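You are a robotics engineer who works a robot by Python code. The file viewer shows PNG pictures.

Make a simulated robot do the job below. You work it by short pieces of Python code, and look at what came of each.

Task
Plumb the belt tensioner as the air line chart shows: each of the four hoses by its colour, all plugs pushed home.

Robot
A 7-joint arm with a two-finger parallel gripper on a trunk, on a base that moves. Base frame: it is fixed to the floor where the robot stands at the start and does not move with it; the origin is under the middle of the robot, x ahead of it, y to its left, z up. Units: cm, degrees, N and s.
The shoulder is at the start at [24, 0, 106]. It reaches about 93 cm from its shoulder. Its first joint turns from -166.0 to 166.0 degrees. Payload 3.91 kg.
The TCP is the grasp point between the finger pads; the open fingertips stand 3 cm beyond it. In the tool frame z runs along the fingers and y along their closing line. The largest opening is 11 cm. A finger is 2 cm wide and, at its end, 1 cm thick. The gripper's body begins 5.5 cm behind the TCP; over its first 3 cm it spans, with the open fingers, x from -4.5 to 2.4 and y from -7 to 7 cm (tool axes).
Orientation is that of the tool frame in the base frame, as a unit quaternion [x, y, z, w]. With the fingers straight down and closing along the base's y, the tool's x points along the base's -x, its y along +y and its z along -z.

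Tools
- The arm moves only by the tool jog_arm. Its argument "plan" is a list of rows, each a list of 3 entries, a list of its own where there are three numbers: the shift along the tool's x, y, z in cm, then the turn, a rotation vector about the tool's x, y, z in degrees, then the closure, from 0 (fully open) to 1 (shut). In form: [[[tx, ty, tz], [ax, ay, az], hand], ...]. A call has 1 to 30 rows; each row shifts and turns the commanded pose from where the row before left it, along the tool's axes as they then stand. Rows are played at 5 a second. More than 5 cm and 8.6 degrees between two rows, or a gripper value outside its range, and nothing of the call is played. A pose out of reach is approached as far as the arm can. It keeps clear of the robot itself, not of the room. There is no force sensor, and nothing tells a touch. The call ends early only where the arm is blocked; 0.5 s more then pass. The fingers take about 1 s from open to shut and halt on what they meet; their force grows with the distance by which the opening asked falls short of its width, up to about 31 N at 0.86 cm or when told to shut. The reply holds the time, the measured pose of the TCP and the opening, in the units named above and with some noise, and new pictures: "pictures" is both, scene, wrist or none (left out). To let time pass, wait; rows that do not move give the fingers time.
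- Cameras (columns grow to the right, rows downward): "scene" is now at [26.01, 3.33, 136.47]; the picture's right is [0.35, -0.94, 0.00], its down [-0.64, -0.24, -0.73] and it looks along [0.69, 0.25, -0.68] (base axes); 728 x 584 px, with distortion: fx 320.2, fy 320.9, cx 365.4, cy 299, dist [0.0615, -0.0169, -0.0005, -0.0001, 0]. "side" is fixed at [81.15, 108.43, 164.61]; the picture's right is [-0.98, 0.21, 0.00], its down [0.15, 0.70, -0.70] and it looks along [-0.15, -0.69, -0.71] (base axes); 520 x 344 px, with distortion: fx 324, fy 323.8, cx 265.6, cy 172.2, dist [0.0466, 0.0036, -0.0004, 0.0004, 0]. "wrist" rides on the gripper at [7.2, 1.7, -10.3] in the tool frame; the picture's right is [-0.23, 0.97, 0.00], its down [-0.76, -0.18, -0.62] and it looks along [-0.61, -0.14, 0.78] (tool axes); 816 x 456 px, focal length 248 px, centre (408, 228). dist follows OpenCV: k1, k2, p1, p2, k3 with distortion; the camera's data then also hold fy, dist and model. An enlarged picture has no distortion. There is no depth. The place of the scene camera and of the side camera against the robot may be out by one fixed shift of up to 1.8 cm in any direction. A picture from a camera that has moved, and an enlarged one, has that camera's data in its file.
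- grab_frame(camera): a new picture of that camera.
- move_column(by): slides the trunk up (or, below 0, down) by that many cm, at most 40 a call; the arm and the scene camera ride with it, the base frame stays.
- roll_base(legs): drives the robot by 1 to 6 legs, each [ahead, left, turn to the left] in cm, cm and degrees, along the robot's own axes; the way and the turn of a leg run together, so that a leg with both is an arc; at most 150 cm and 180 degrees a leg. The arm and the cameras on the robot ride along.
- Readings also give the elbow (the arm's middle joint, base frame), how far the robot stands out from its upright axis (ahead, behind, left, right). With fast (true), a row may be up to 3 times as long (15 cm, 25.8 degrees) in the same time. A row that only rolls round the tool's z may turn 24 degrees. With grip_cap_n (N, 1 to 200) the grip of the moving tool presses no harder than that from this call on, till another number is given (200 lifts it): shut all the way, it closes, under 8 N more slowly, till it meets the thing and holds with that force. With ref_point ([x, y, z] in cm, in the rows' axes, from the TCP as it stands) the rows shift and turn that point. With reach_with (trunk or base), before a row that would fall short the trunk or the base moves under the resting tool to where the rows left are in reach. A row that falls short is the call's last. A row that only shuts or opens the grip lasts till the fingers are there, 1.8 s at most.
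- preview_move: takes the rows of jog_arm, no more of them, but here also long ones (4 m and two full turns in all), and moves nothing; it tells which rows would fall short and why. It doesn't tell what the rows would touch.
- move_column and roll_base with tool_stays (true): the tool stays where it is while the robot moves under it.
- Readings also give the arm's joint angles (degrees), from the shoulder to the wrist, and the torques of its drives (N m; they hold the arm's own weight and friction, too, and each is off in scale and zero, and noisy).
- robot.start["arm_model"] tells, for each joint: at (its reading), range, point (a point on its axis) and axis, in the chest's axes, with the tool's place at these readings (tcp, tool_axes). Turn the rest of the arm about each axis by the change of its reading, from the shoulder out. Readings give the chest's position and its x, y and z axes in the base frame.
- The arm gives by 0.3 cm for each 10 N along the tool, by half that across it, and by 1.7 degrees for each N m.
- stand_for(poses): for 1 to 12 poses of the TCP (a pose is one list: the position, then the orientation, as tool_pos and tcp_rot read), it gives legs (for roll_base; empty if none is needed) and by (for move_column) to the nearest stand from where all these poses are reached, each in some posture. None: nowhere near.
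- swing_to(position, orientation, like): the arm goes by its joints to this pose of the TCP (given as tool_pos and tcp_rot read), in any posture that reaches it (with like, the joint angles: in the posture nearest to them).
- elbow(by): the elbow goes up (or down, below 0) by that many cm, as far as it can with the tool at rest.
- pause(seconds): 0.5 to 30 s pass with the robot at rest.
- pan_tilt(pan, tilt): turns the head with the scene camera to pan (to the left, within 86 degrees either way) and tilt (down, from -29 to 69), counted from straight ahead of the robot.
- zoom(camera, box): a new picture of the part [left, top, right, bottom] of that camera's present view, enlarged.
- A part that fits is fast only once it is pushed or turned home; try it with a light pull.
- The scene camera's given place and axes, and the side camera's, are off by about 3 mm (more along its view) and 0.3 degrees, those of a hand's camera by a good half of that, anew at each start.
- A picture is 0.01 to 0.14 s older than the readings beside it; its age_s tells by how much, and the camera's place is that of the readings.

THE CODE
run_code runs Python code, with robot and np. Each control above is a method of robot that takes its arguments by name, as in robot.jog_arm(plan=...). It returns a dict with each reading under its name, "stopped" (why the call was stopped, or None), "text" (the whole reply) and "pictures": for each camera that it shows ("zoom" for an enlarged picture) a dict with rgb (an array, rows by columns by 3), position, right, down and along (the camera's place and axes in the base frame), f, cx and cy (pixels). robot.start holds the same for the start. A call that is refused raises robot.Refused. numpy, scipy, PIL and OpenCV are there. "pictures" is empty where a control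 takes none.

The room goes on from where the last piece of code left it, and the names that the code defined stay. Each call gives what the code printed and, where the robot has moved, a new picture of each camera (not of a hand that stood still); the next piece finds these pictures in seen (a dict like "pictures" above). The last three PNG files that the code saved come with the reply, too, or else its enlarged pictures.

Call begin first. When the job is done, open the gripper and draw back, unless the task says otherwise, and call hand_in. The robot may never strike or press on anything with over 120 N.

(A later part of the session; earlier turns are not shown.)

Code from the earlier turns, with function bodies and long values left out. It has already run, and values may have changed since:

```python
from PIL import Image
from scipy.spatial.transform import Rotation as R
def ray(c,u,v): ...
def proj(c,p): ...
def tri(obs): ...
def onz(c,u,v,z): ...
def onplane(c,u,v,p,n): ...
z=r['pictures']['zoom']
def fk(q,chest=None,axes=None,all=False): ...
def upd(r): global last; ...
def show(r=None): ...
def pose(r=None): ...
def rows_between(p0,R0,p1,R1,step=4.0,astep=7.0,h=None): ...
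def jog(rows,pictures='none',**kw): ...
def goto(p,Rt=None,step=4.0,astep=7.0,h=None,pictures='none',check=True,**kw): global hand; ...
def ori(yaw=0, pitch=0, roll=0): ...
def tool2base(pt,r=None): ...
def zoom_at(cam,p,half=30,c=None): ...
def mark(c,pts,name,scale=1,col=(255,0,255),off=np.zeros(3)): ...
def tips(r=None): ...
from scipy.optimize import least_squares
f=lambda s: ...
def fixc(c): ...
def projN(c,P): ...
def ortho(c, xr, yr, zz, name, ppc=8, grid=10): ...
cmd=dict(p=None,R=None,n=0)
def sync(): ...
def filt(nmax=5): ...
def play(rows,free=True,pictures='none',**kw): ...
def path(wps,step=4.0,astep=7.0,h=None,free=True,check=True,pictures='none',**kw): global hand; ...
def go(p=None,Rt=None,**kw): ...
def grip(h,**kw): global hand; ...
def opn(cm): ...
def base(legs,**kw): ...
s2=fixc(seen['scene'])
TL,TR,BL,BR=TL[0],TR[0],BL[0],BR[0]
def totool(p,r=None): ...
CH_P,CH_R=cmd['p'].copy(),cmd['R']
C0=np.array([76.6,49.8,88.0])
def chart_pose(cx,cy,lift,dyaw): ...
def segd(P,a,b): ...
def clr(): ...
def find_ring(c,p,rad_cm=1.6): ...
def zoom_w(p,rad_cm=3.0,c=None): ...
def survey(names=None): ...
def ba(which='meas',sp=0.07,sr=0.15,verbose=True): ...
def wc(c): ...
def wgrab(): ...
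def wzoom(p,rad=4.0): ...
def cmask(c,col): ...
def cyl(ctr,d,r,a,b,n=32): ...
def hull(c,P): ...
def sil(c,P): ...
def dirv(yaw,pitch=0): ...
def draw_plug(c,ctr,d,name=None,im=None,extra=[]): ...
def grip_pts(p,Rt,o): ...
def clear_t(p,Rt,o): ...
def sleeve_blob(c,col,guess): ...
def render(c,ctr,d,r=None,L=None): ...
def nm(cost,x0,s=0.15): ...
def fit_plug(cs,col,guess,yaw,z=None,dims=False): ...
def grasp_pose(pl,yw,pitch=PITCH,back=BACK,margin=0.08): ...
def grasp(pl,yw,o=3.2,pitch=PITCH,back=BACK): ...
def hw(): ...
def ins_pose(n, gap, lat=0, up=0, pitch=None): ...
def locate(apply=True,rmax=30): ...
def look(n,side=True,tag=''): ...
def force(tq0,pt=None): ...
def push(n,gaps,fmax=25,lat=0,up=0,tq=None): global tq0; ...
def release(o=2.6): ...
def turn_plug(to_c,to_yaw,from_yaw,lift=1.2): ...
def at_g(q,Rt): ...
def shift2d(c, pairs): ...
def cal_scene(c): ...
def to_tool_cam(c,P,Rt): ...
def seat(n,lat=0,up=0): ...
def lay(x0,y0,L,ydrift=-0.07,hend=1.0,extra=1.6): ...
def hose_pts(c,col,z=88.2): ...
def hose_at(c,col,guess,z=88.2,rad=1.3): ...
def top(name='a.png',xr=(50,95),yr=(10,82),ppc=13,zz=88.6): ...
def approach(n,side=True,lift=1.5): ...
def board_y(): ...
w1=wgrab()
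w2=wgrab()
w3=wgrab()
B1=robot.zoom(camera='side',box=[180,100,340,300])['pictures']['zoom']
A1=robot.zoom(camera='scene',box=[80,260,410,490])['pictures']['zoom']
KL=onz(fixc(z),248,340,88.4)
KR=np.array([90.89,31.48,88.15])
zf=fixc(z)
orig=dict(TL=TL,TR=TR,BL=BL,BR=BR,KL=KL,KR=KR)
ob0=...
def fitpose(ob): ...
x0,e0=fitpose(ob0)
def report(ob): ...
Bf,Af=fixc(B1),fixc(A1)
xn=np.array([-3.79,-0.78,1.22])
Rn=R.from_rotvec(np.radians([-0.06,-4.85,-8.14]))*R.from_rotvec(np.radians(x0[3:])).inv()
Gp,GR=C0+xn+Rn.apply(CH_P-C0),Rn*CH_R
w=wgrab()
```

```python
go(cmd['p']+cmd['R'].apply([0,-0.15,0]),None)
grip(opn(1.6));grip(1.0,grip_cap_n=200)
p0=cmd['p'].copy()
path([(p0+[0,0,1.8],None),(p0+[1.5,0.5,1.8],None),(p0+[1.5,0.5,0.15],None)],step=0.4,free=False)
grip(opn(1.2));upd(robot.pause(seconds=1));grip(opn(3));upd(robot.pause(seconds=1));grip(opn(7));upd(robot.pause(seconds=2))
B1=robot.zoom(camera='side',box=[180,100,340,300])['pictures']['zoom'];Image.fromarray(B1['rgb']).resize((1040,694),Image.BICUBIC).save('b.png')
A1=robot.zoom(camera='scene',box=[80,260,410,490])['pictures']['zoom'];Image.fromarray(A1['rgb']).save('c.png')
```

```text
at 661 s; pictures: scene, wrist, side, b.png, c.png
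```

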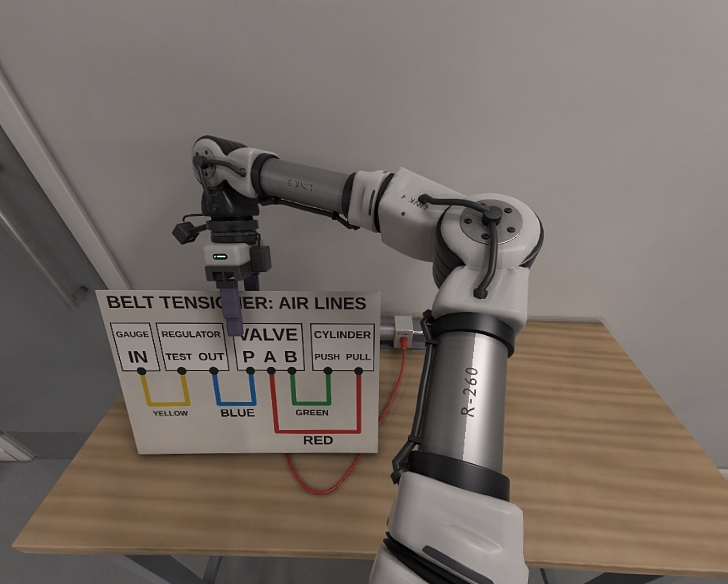

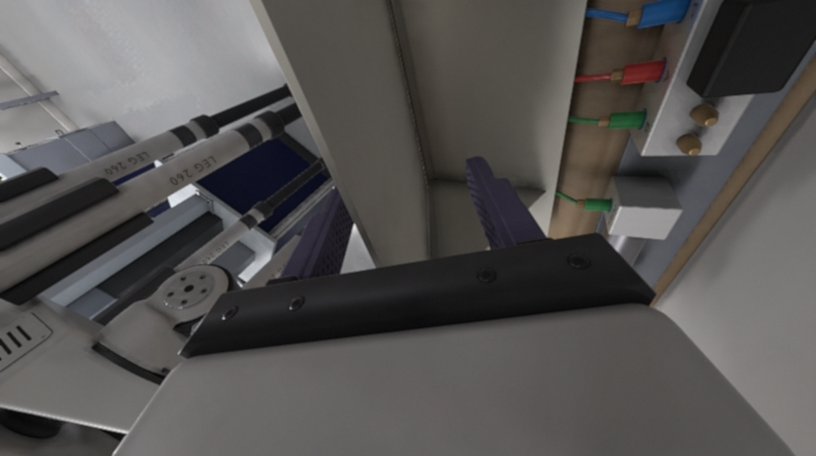

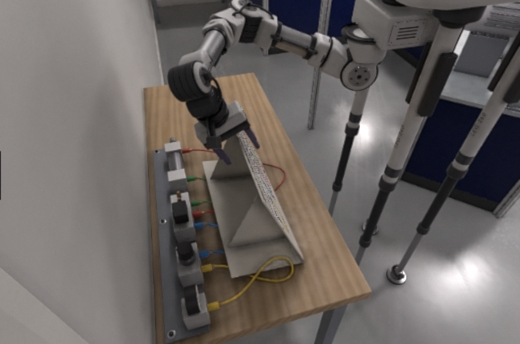

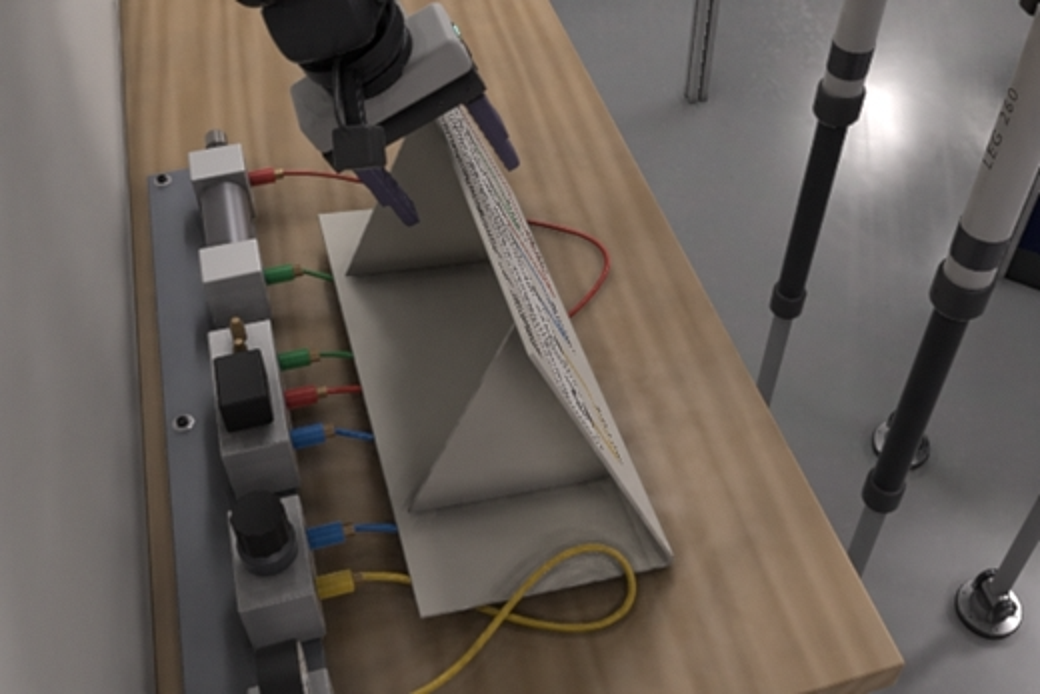

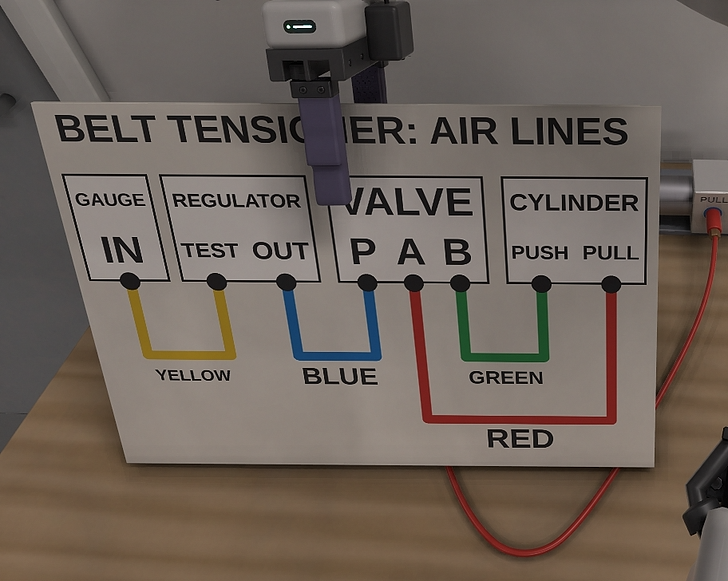

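```python
Bf,Af=fixc(B1),fixc(A1)
report([(Bf,'TL',531/2,353/2),(Bf,'BL',672/2,556/2),(Bf,'KL',421/2,617/2),(Bf,'KR',318/2,214/2),(Af,'TL',31,101),(Af,'TR',661,106),(Af,'BL',127,463),(Af,'BR',654,467)])
print(cmd['p'], cmd['R'].as_quat())
```

```text
now [-2.13 -0.27  1.78  0.55 -7.98 -8.35] 0.5463285937173481
   base_centre [-2.03 -0.31  1.81] 2.74
   front_edge [-2.19  1.04  0.47] 2.47
   back_edge [-1.95 -1.65  3.14] 4.05
   com [-3.32 -0.13  1.58] 3.68
   box_centre [-3.97 -0.25  1.68] 4.32
   board_centre [-4.03  0.04  1.38] 4.26
   top_edge [-5.87 -0.95  2.3 ] 6.37
   TL [-2.95 -0.46  1.93] 3.56
   TR [-8.78 -1.45  2.68] 9.29
   BL [0.79 1.54 0.09] 1.73
   BR [-5.16  0.55  0.84] 5.26
   KL [ 1.04 -1.14  2.75] 3.15
   KR [-4.94 -2.16  3.53] 6.44
[ 76.18  49.7  113.49] [ 0.66  0.72 -0.16 -0.13]
at 661 s; pictures: none, as the robot has not moved
```

```python
r=go(cmd['p']+cmd['R'].apply([0,-0.8,0]))
r=go(cmd['p']+cmd['R'].apply([0,0,-9.5]),None,step=2)
print(cmd['p'])
print(r['text'] if isinstance(r,dict) else r)
```

```text
[ 79.24  50.2  122.5 ]
time: 662.9
tool_pos: [79.15, 50.25, 122.55]
tcp_rot: [0.657, 0.725, -0.159, -0.132]
opening: 7.03
joint angles: [13.2, 115.9, -86.0, 72.1, -45.0, 114.1, -26.6]
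joint torques: [-0.65, 18.56, 7.19, -2.64, 0.33, 0.25, -0.05]
elbow: [68.58, 21.97, 132.67]
joints allow a turn about the tool's z of: [200.0, -140.0]
trunk travel left (down, up): [-68.3, -0.1]
robot x, y, heading: [11.89, 25.41, 0.3]
stands out: [81.2, 34.0, 35.2, 34.0]
chest position: [26.13, 25.44, 116.84]
chest axes: [[1.0, 0.0045, 0.0], [-0.0045, 1.0, 0.0], [0.0, 0.0, 1.0]]
head pan, tilt: [5.1, 40.1]
at 663 s; pictures: scene, wrist, side
```

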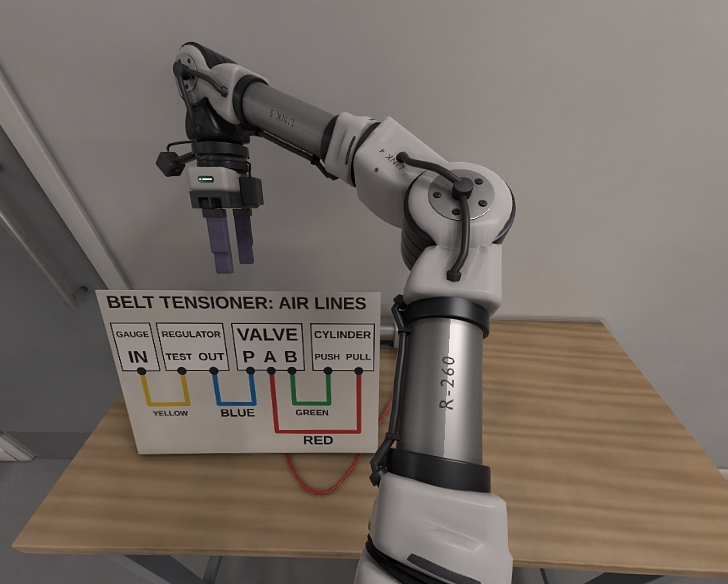

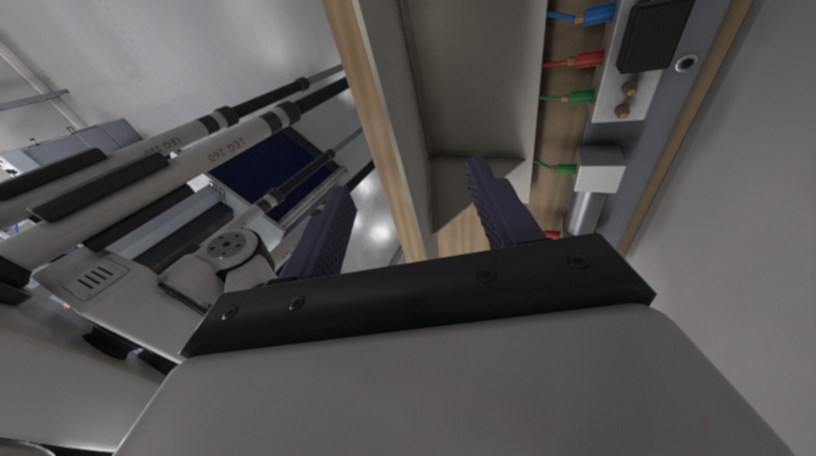

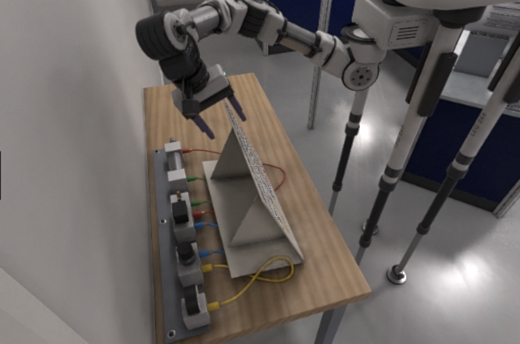

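```python
r=go(np.array([75,35,124.]),ori(-65,0))
print(r['text'] if isinstance(r,dict) else r)
```

```text
time: 664.3
tool_pos: [74.96, 35.01, 123.93]
tcp_rot: [0.537, 0.843, 0.002, 0.002]
opening: 7.03
joint angles: [48.6, 115.7, -64.5, 107.1, -57.3, 104.0, -46.3]
joint torques: [-0.42, 13.64, 7.05, -3.79, 0.12, 0.03, 0.01]
elbow: [59.5, 4.11, 133.59]
joints allow a turn about the tool's z of: [220.0, -130.0]
trunk travel left (down, up): [-68.3, -0.1]
robot x, y, heading: [11.89, 25.41, 0.3]
stands out: [68.9, 34.0, 34.0, 34.0]
chest position: [26.07, 25.4, 116.91]
chest axes: [[1.0, 0.0046, 0.0001], [-0.0046, 1.0, 0.0], [-0.0001, 0.0, 1.0]]
head pan, tilt: [5.1, 40.1]
at 664 s; pictures: scene, wrist, side
```

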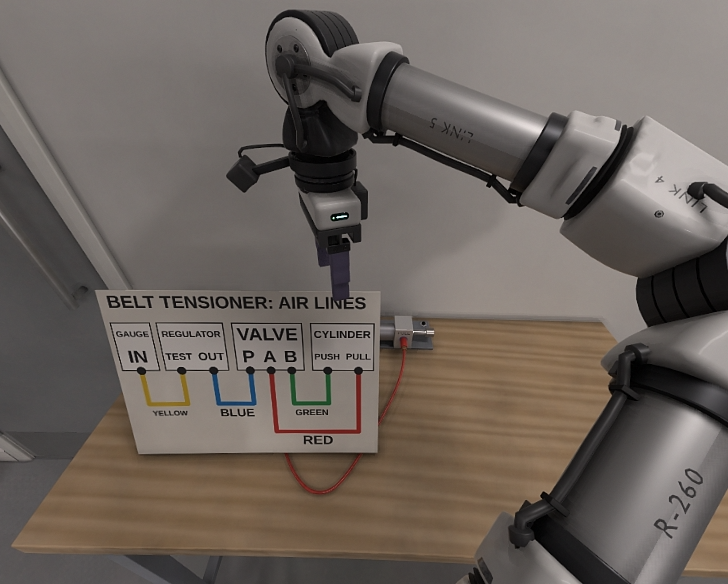

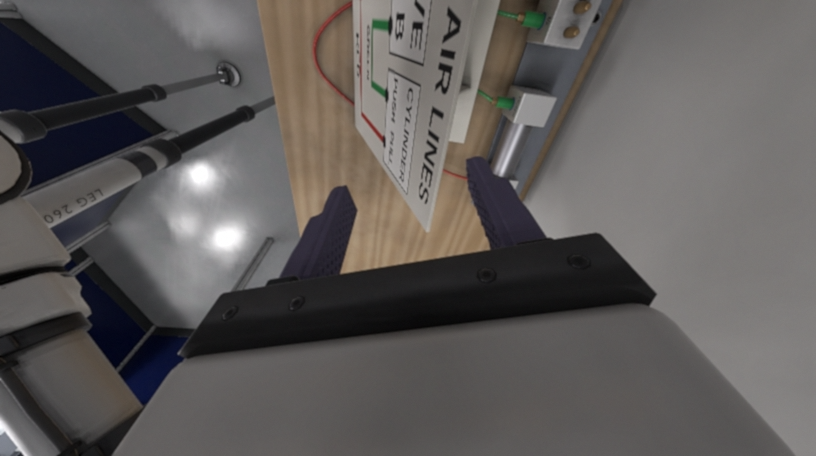

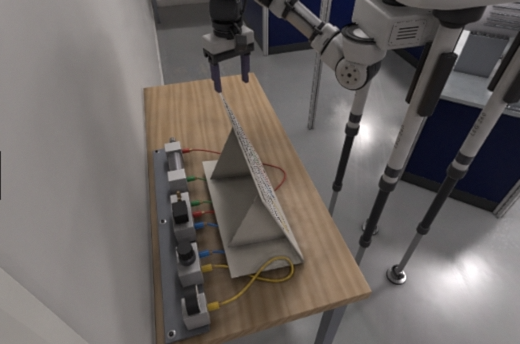

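```python
r=go(np.array([65,5,122.]),ori(0,0))
grip(0.0)
r=robot.pause(seconds=8)
print(r['text'])
from PIL import Image
Z1=robot.zoom(camera='side',box=[150,130,300,330])['pictures']['zoom']
Z2=robot.zoom(camera='scene',box=[80,260,460,520])['pictures']['zoom']
Z3=robot.zoom(camera='side',box=[160,235,245,325])['pictures']['zoom']
for i,z in enumerate((Z1,Z2,Z3)):
    Image.fromarray(np.asarray(z['rgb']).astype('uint8')).save(f'final{i}.png')
    print(z['rgb'].shape)
```

```text
time: 675.8
tool_pos: [64.87, 4.99, 121.85]
tcp_rot: [0.0, 1.0, 0.001, -0.001]
opening: 10.99
joint angles: [98.3, 106.3, -57.5, 117.1, -59.0, 109.4, -150.8]
joint torques: [-0.25, 13.2, 6.82, -3.14, 0.03, 0.01, -0.01]
elbow: [34.57, -8.5, 128.77]
trunk travel left (down, up): [-68.3, -0.1]
robot x, y, heading: [11.89, 25.41, 0.3]
stands out: [57.6, 34.0, 34.0, 41.5]
chest position: [26.08, 25.41, 116.9]
chest axes: [[1.0, 0.0045, 0.0], [-0.0045, 1.0, 0.0], [0.0, 0.0, 1.0]]
head pan, tilt: [5.1, 40.1]
(347, 520, 3)
(581, 728, 3)
(347, 520, 3)
at 676 s; pictures: scene, wrist, side, final0.png, final1.png, final2.png
```

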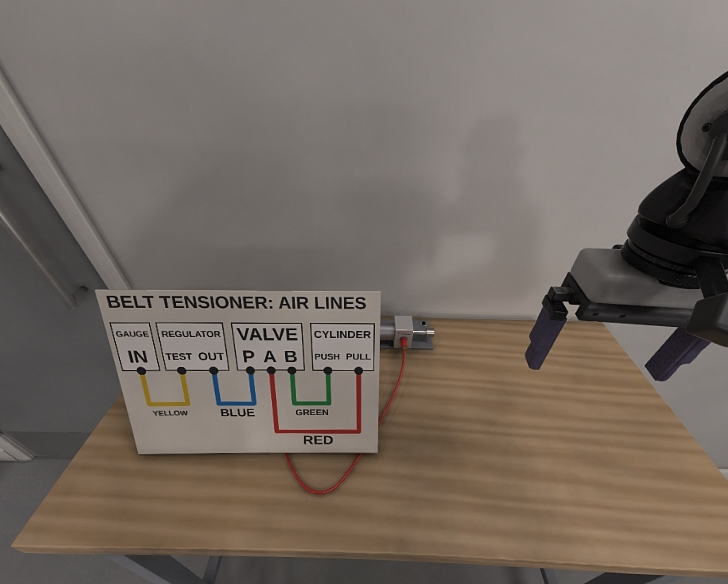

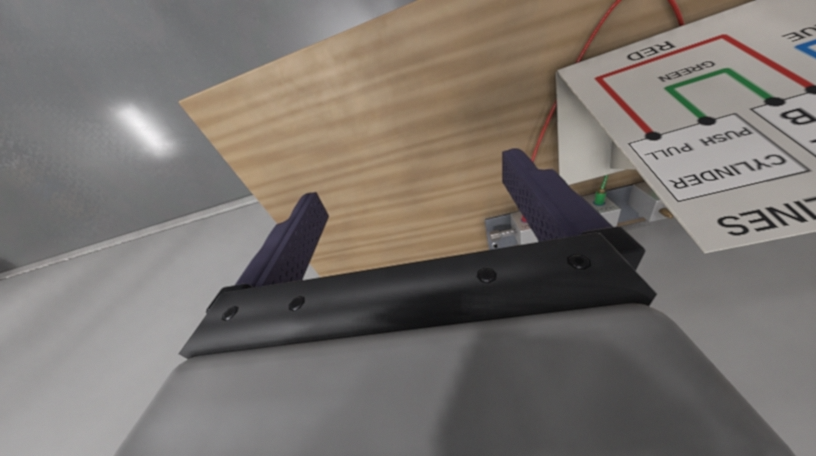

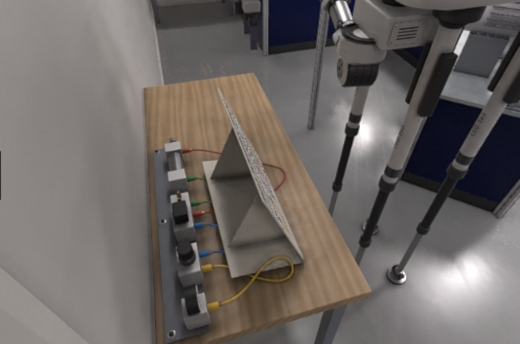

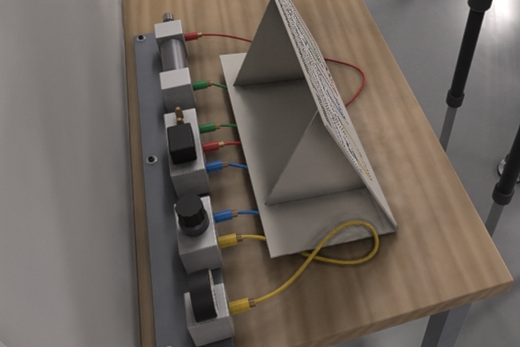

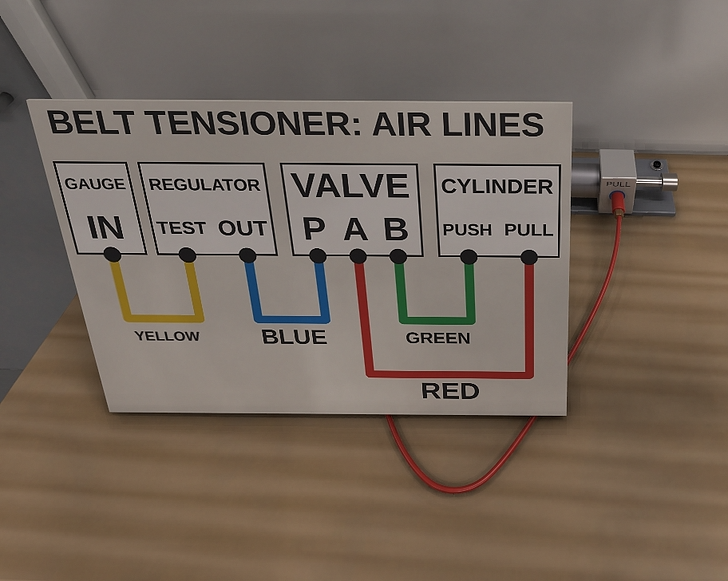

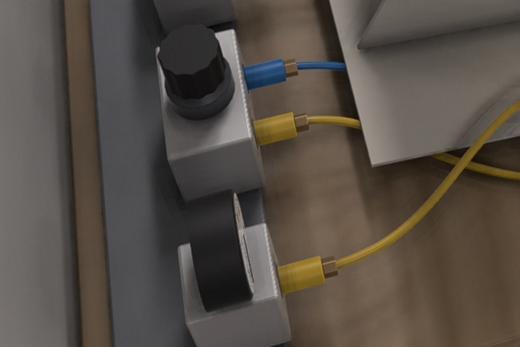

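```python
Z4=robot.zoom(camera='side',box=[160,185,245,245])['pictures']['zoom']
Z5=robot.zoom(camera='side',box=[155,135,240,195])['pictures']['zoom']
Z6=robot.zoom(camera='side',box=[170,80,330,290])['pictures']['zoom']
def sv(z,n,k=2):
    im=Image.fromarray(np.asarray(z['rgb']).astype('uint8'));im.resize((im.width*k,im.height*k),Image.LANCZOS).save(n)
sv(Z4,'g0.png');sv(Z5,'g1.png');sv(Z6,'g2.png')
print(orig, x0, C0)
```

```text
{'TL': array([ 76.88,  70.76, 115.31]), 'TR': array([ 86.78,  30.25, 114.51]), 'BL': array([62.32, 68.2 , 88.57]), 'BR': array([72.31, 26.9 , 87.8 ]), 'KL': array([80.7 , 72.43, 88.4 ]), 'KR': array([90.89, 31.48, 88.15])} [-0.1   0.04 -0.03  0.2   0.19 -0.13] [76.6 49.8 88. ]
at 676 s; pictures: g0.png, g1.png, g2.png
```

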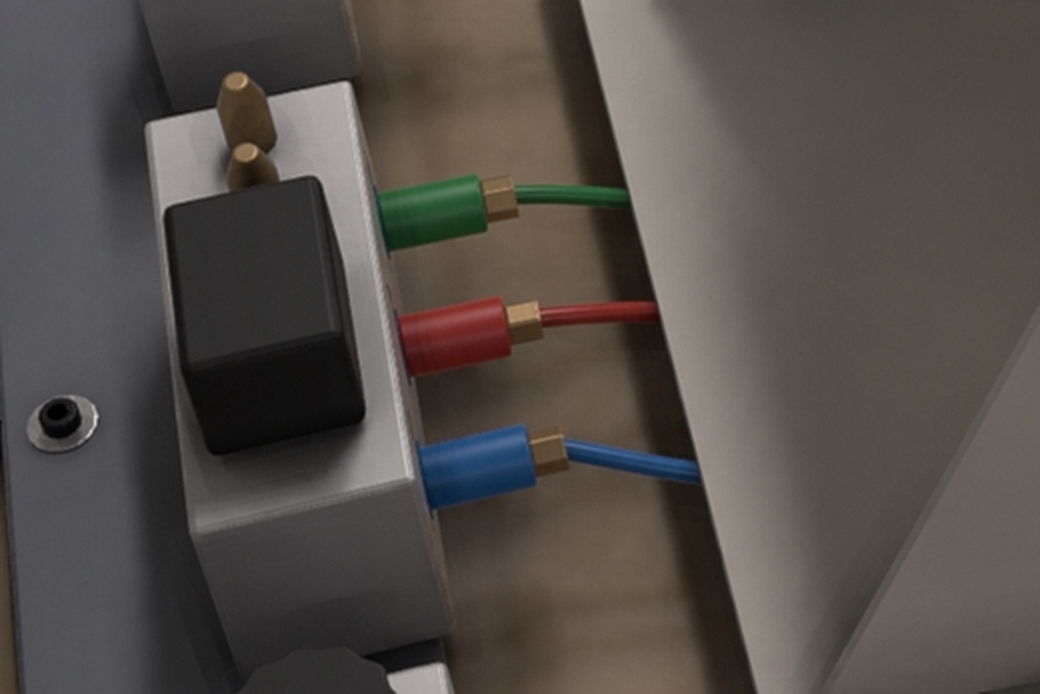

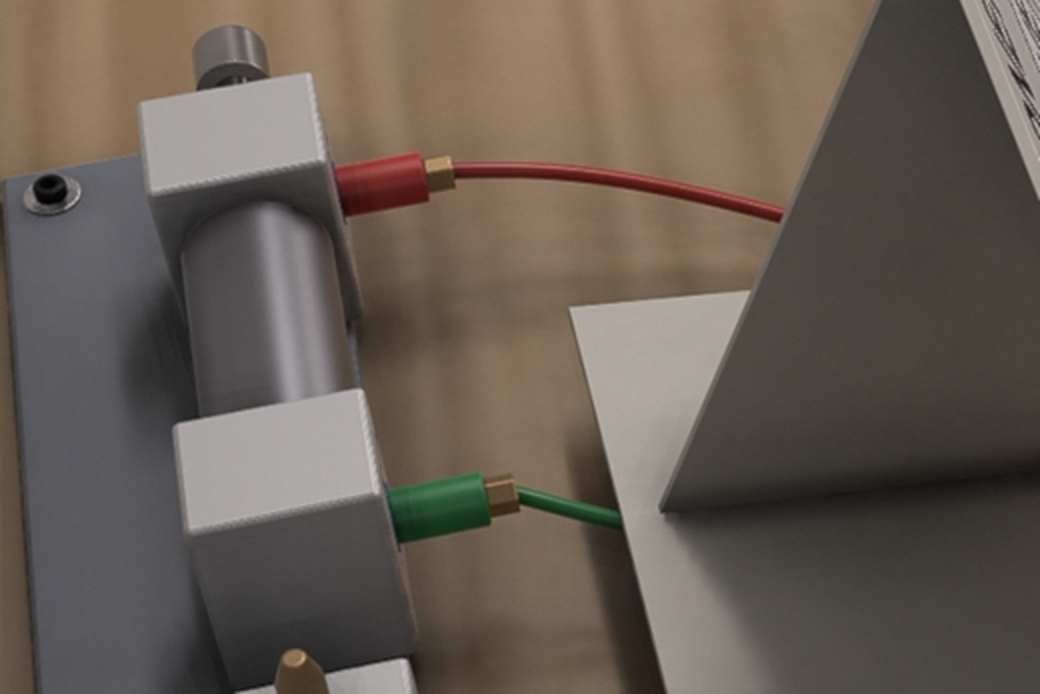

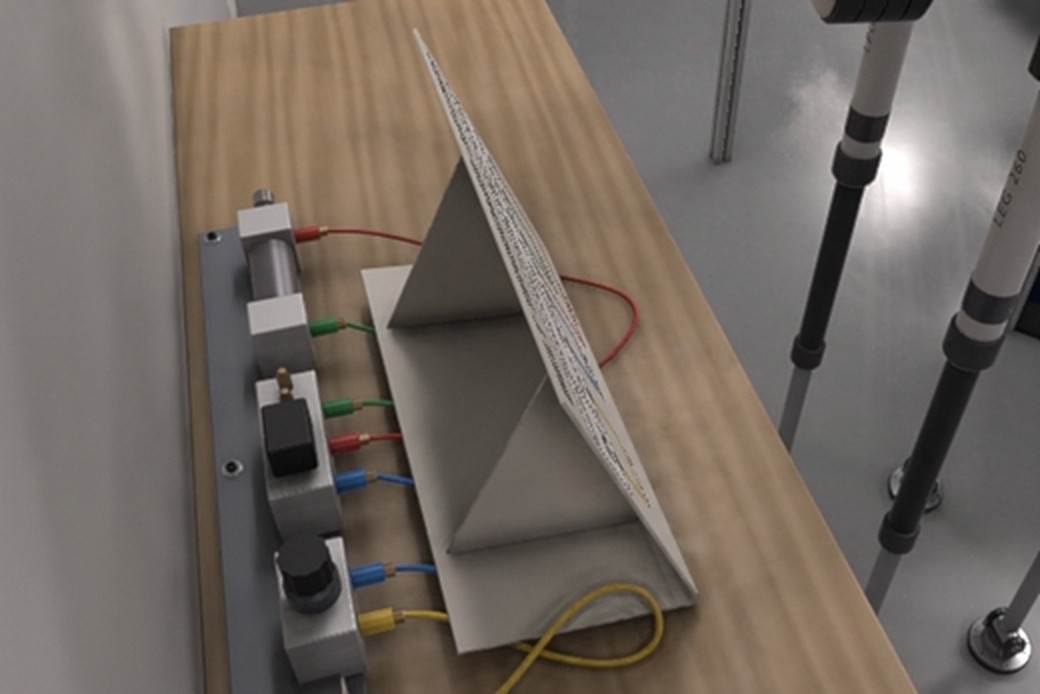

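```python
Bf,Af=fixc(Z6),fixc(Z2)
report([(Bf,'TL',562/2,402/2),(Bf,'TR',416/2,29/2),(Bf,'BL',697/2,600/2),(Bf,'KL',459/2,652/2),(Bf,'KR',361/2,270/2),(Af,'TL',27,99),(Af,'TR',572,102),(Af,'BL',109,412),(Af,'BR',567,415)])
```

```text
now [-2.1  -0.23  1.75  0.51 -8.06 -8.45] 0.4246983753135254
   base_centre [-2.   -0.28  1.78] 2.69
   front_edge [-2.16  1.09  0.42] 2.45
   back_edge [-1.92 -1.63  3.12] 4.01
   com [-3.3  -0.09  1.54] 3.65
   box_centre [-3.95 -0.21  1.64] 4.29
   board_centre [-4.02  0.09  1.34] 4.23
   top_edge [-5.87 -0.91  2.27] 6.36
   TL [-2.92 -0.41  1.88] 3.5
   TR [-8.82 -1.41  2.66] 9.32
   BL [0.85 1.59 0.03] 1.81
   BR [-5.17  0.59  0.81] 5.26
   KL [ 1.11 -1.11  2.72] 3.14
   KR [-4.95 -2.15  3.52] 6.44
at 676 s; pictures: none, as the robot has not moved
```

Request:
hand_in()

```text
Handed in.
```

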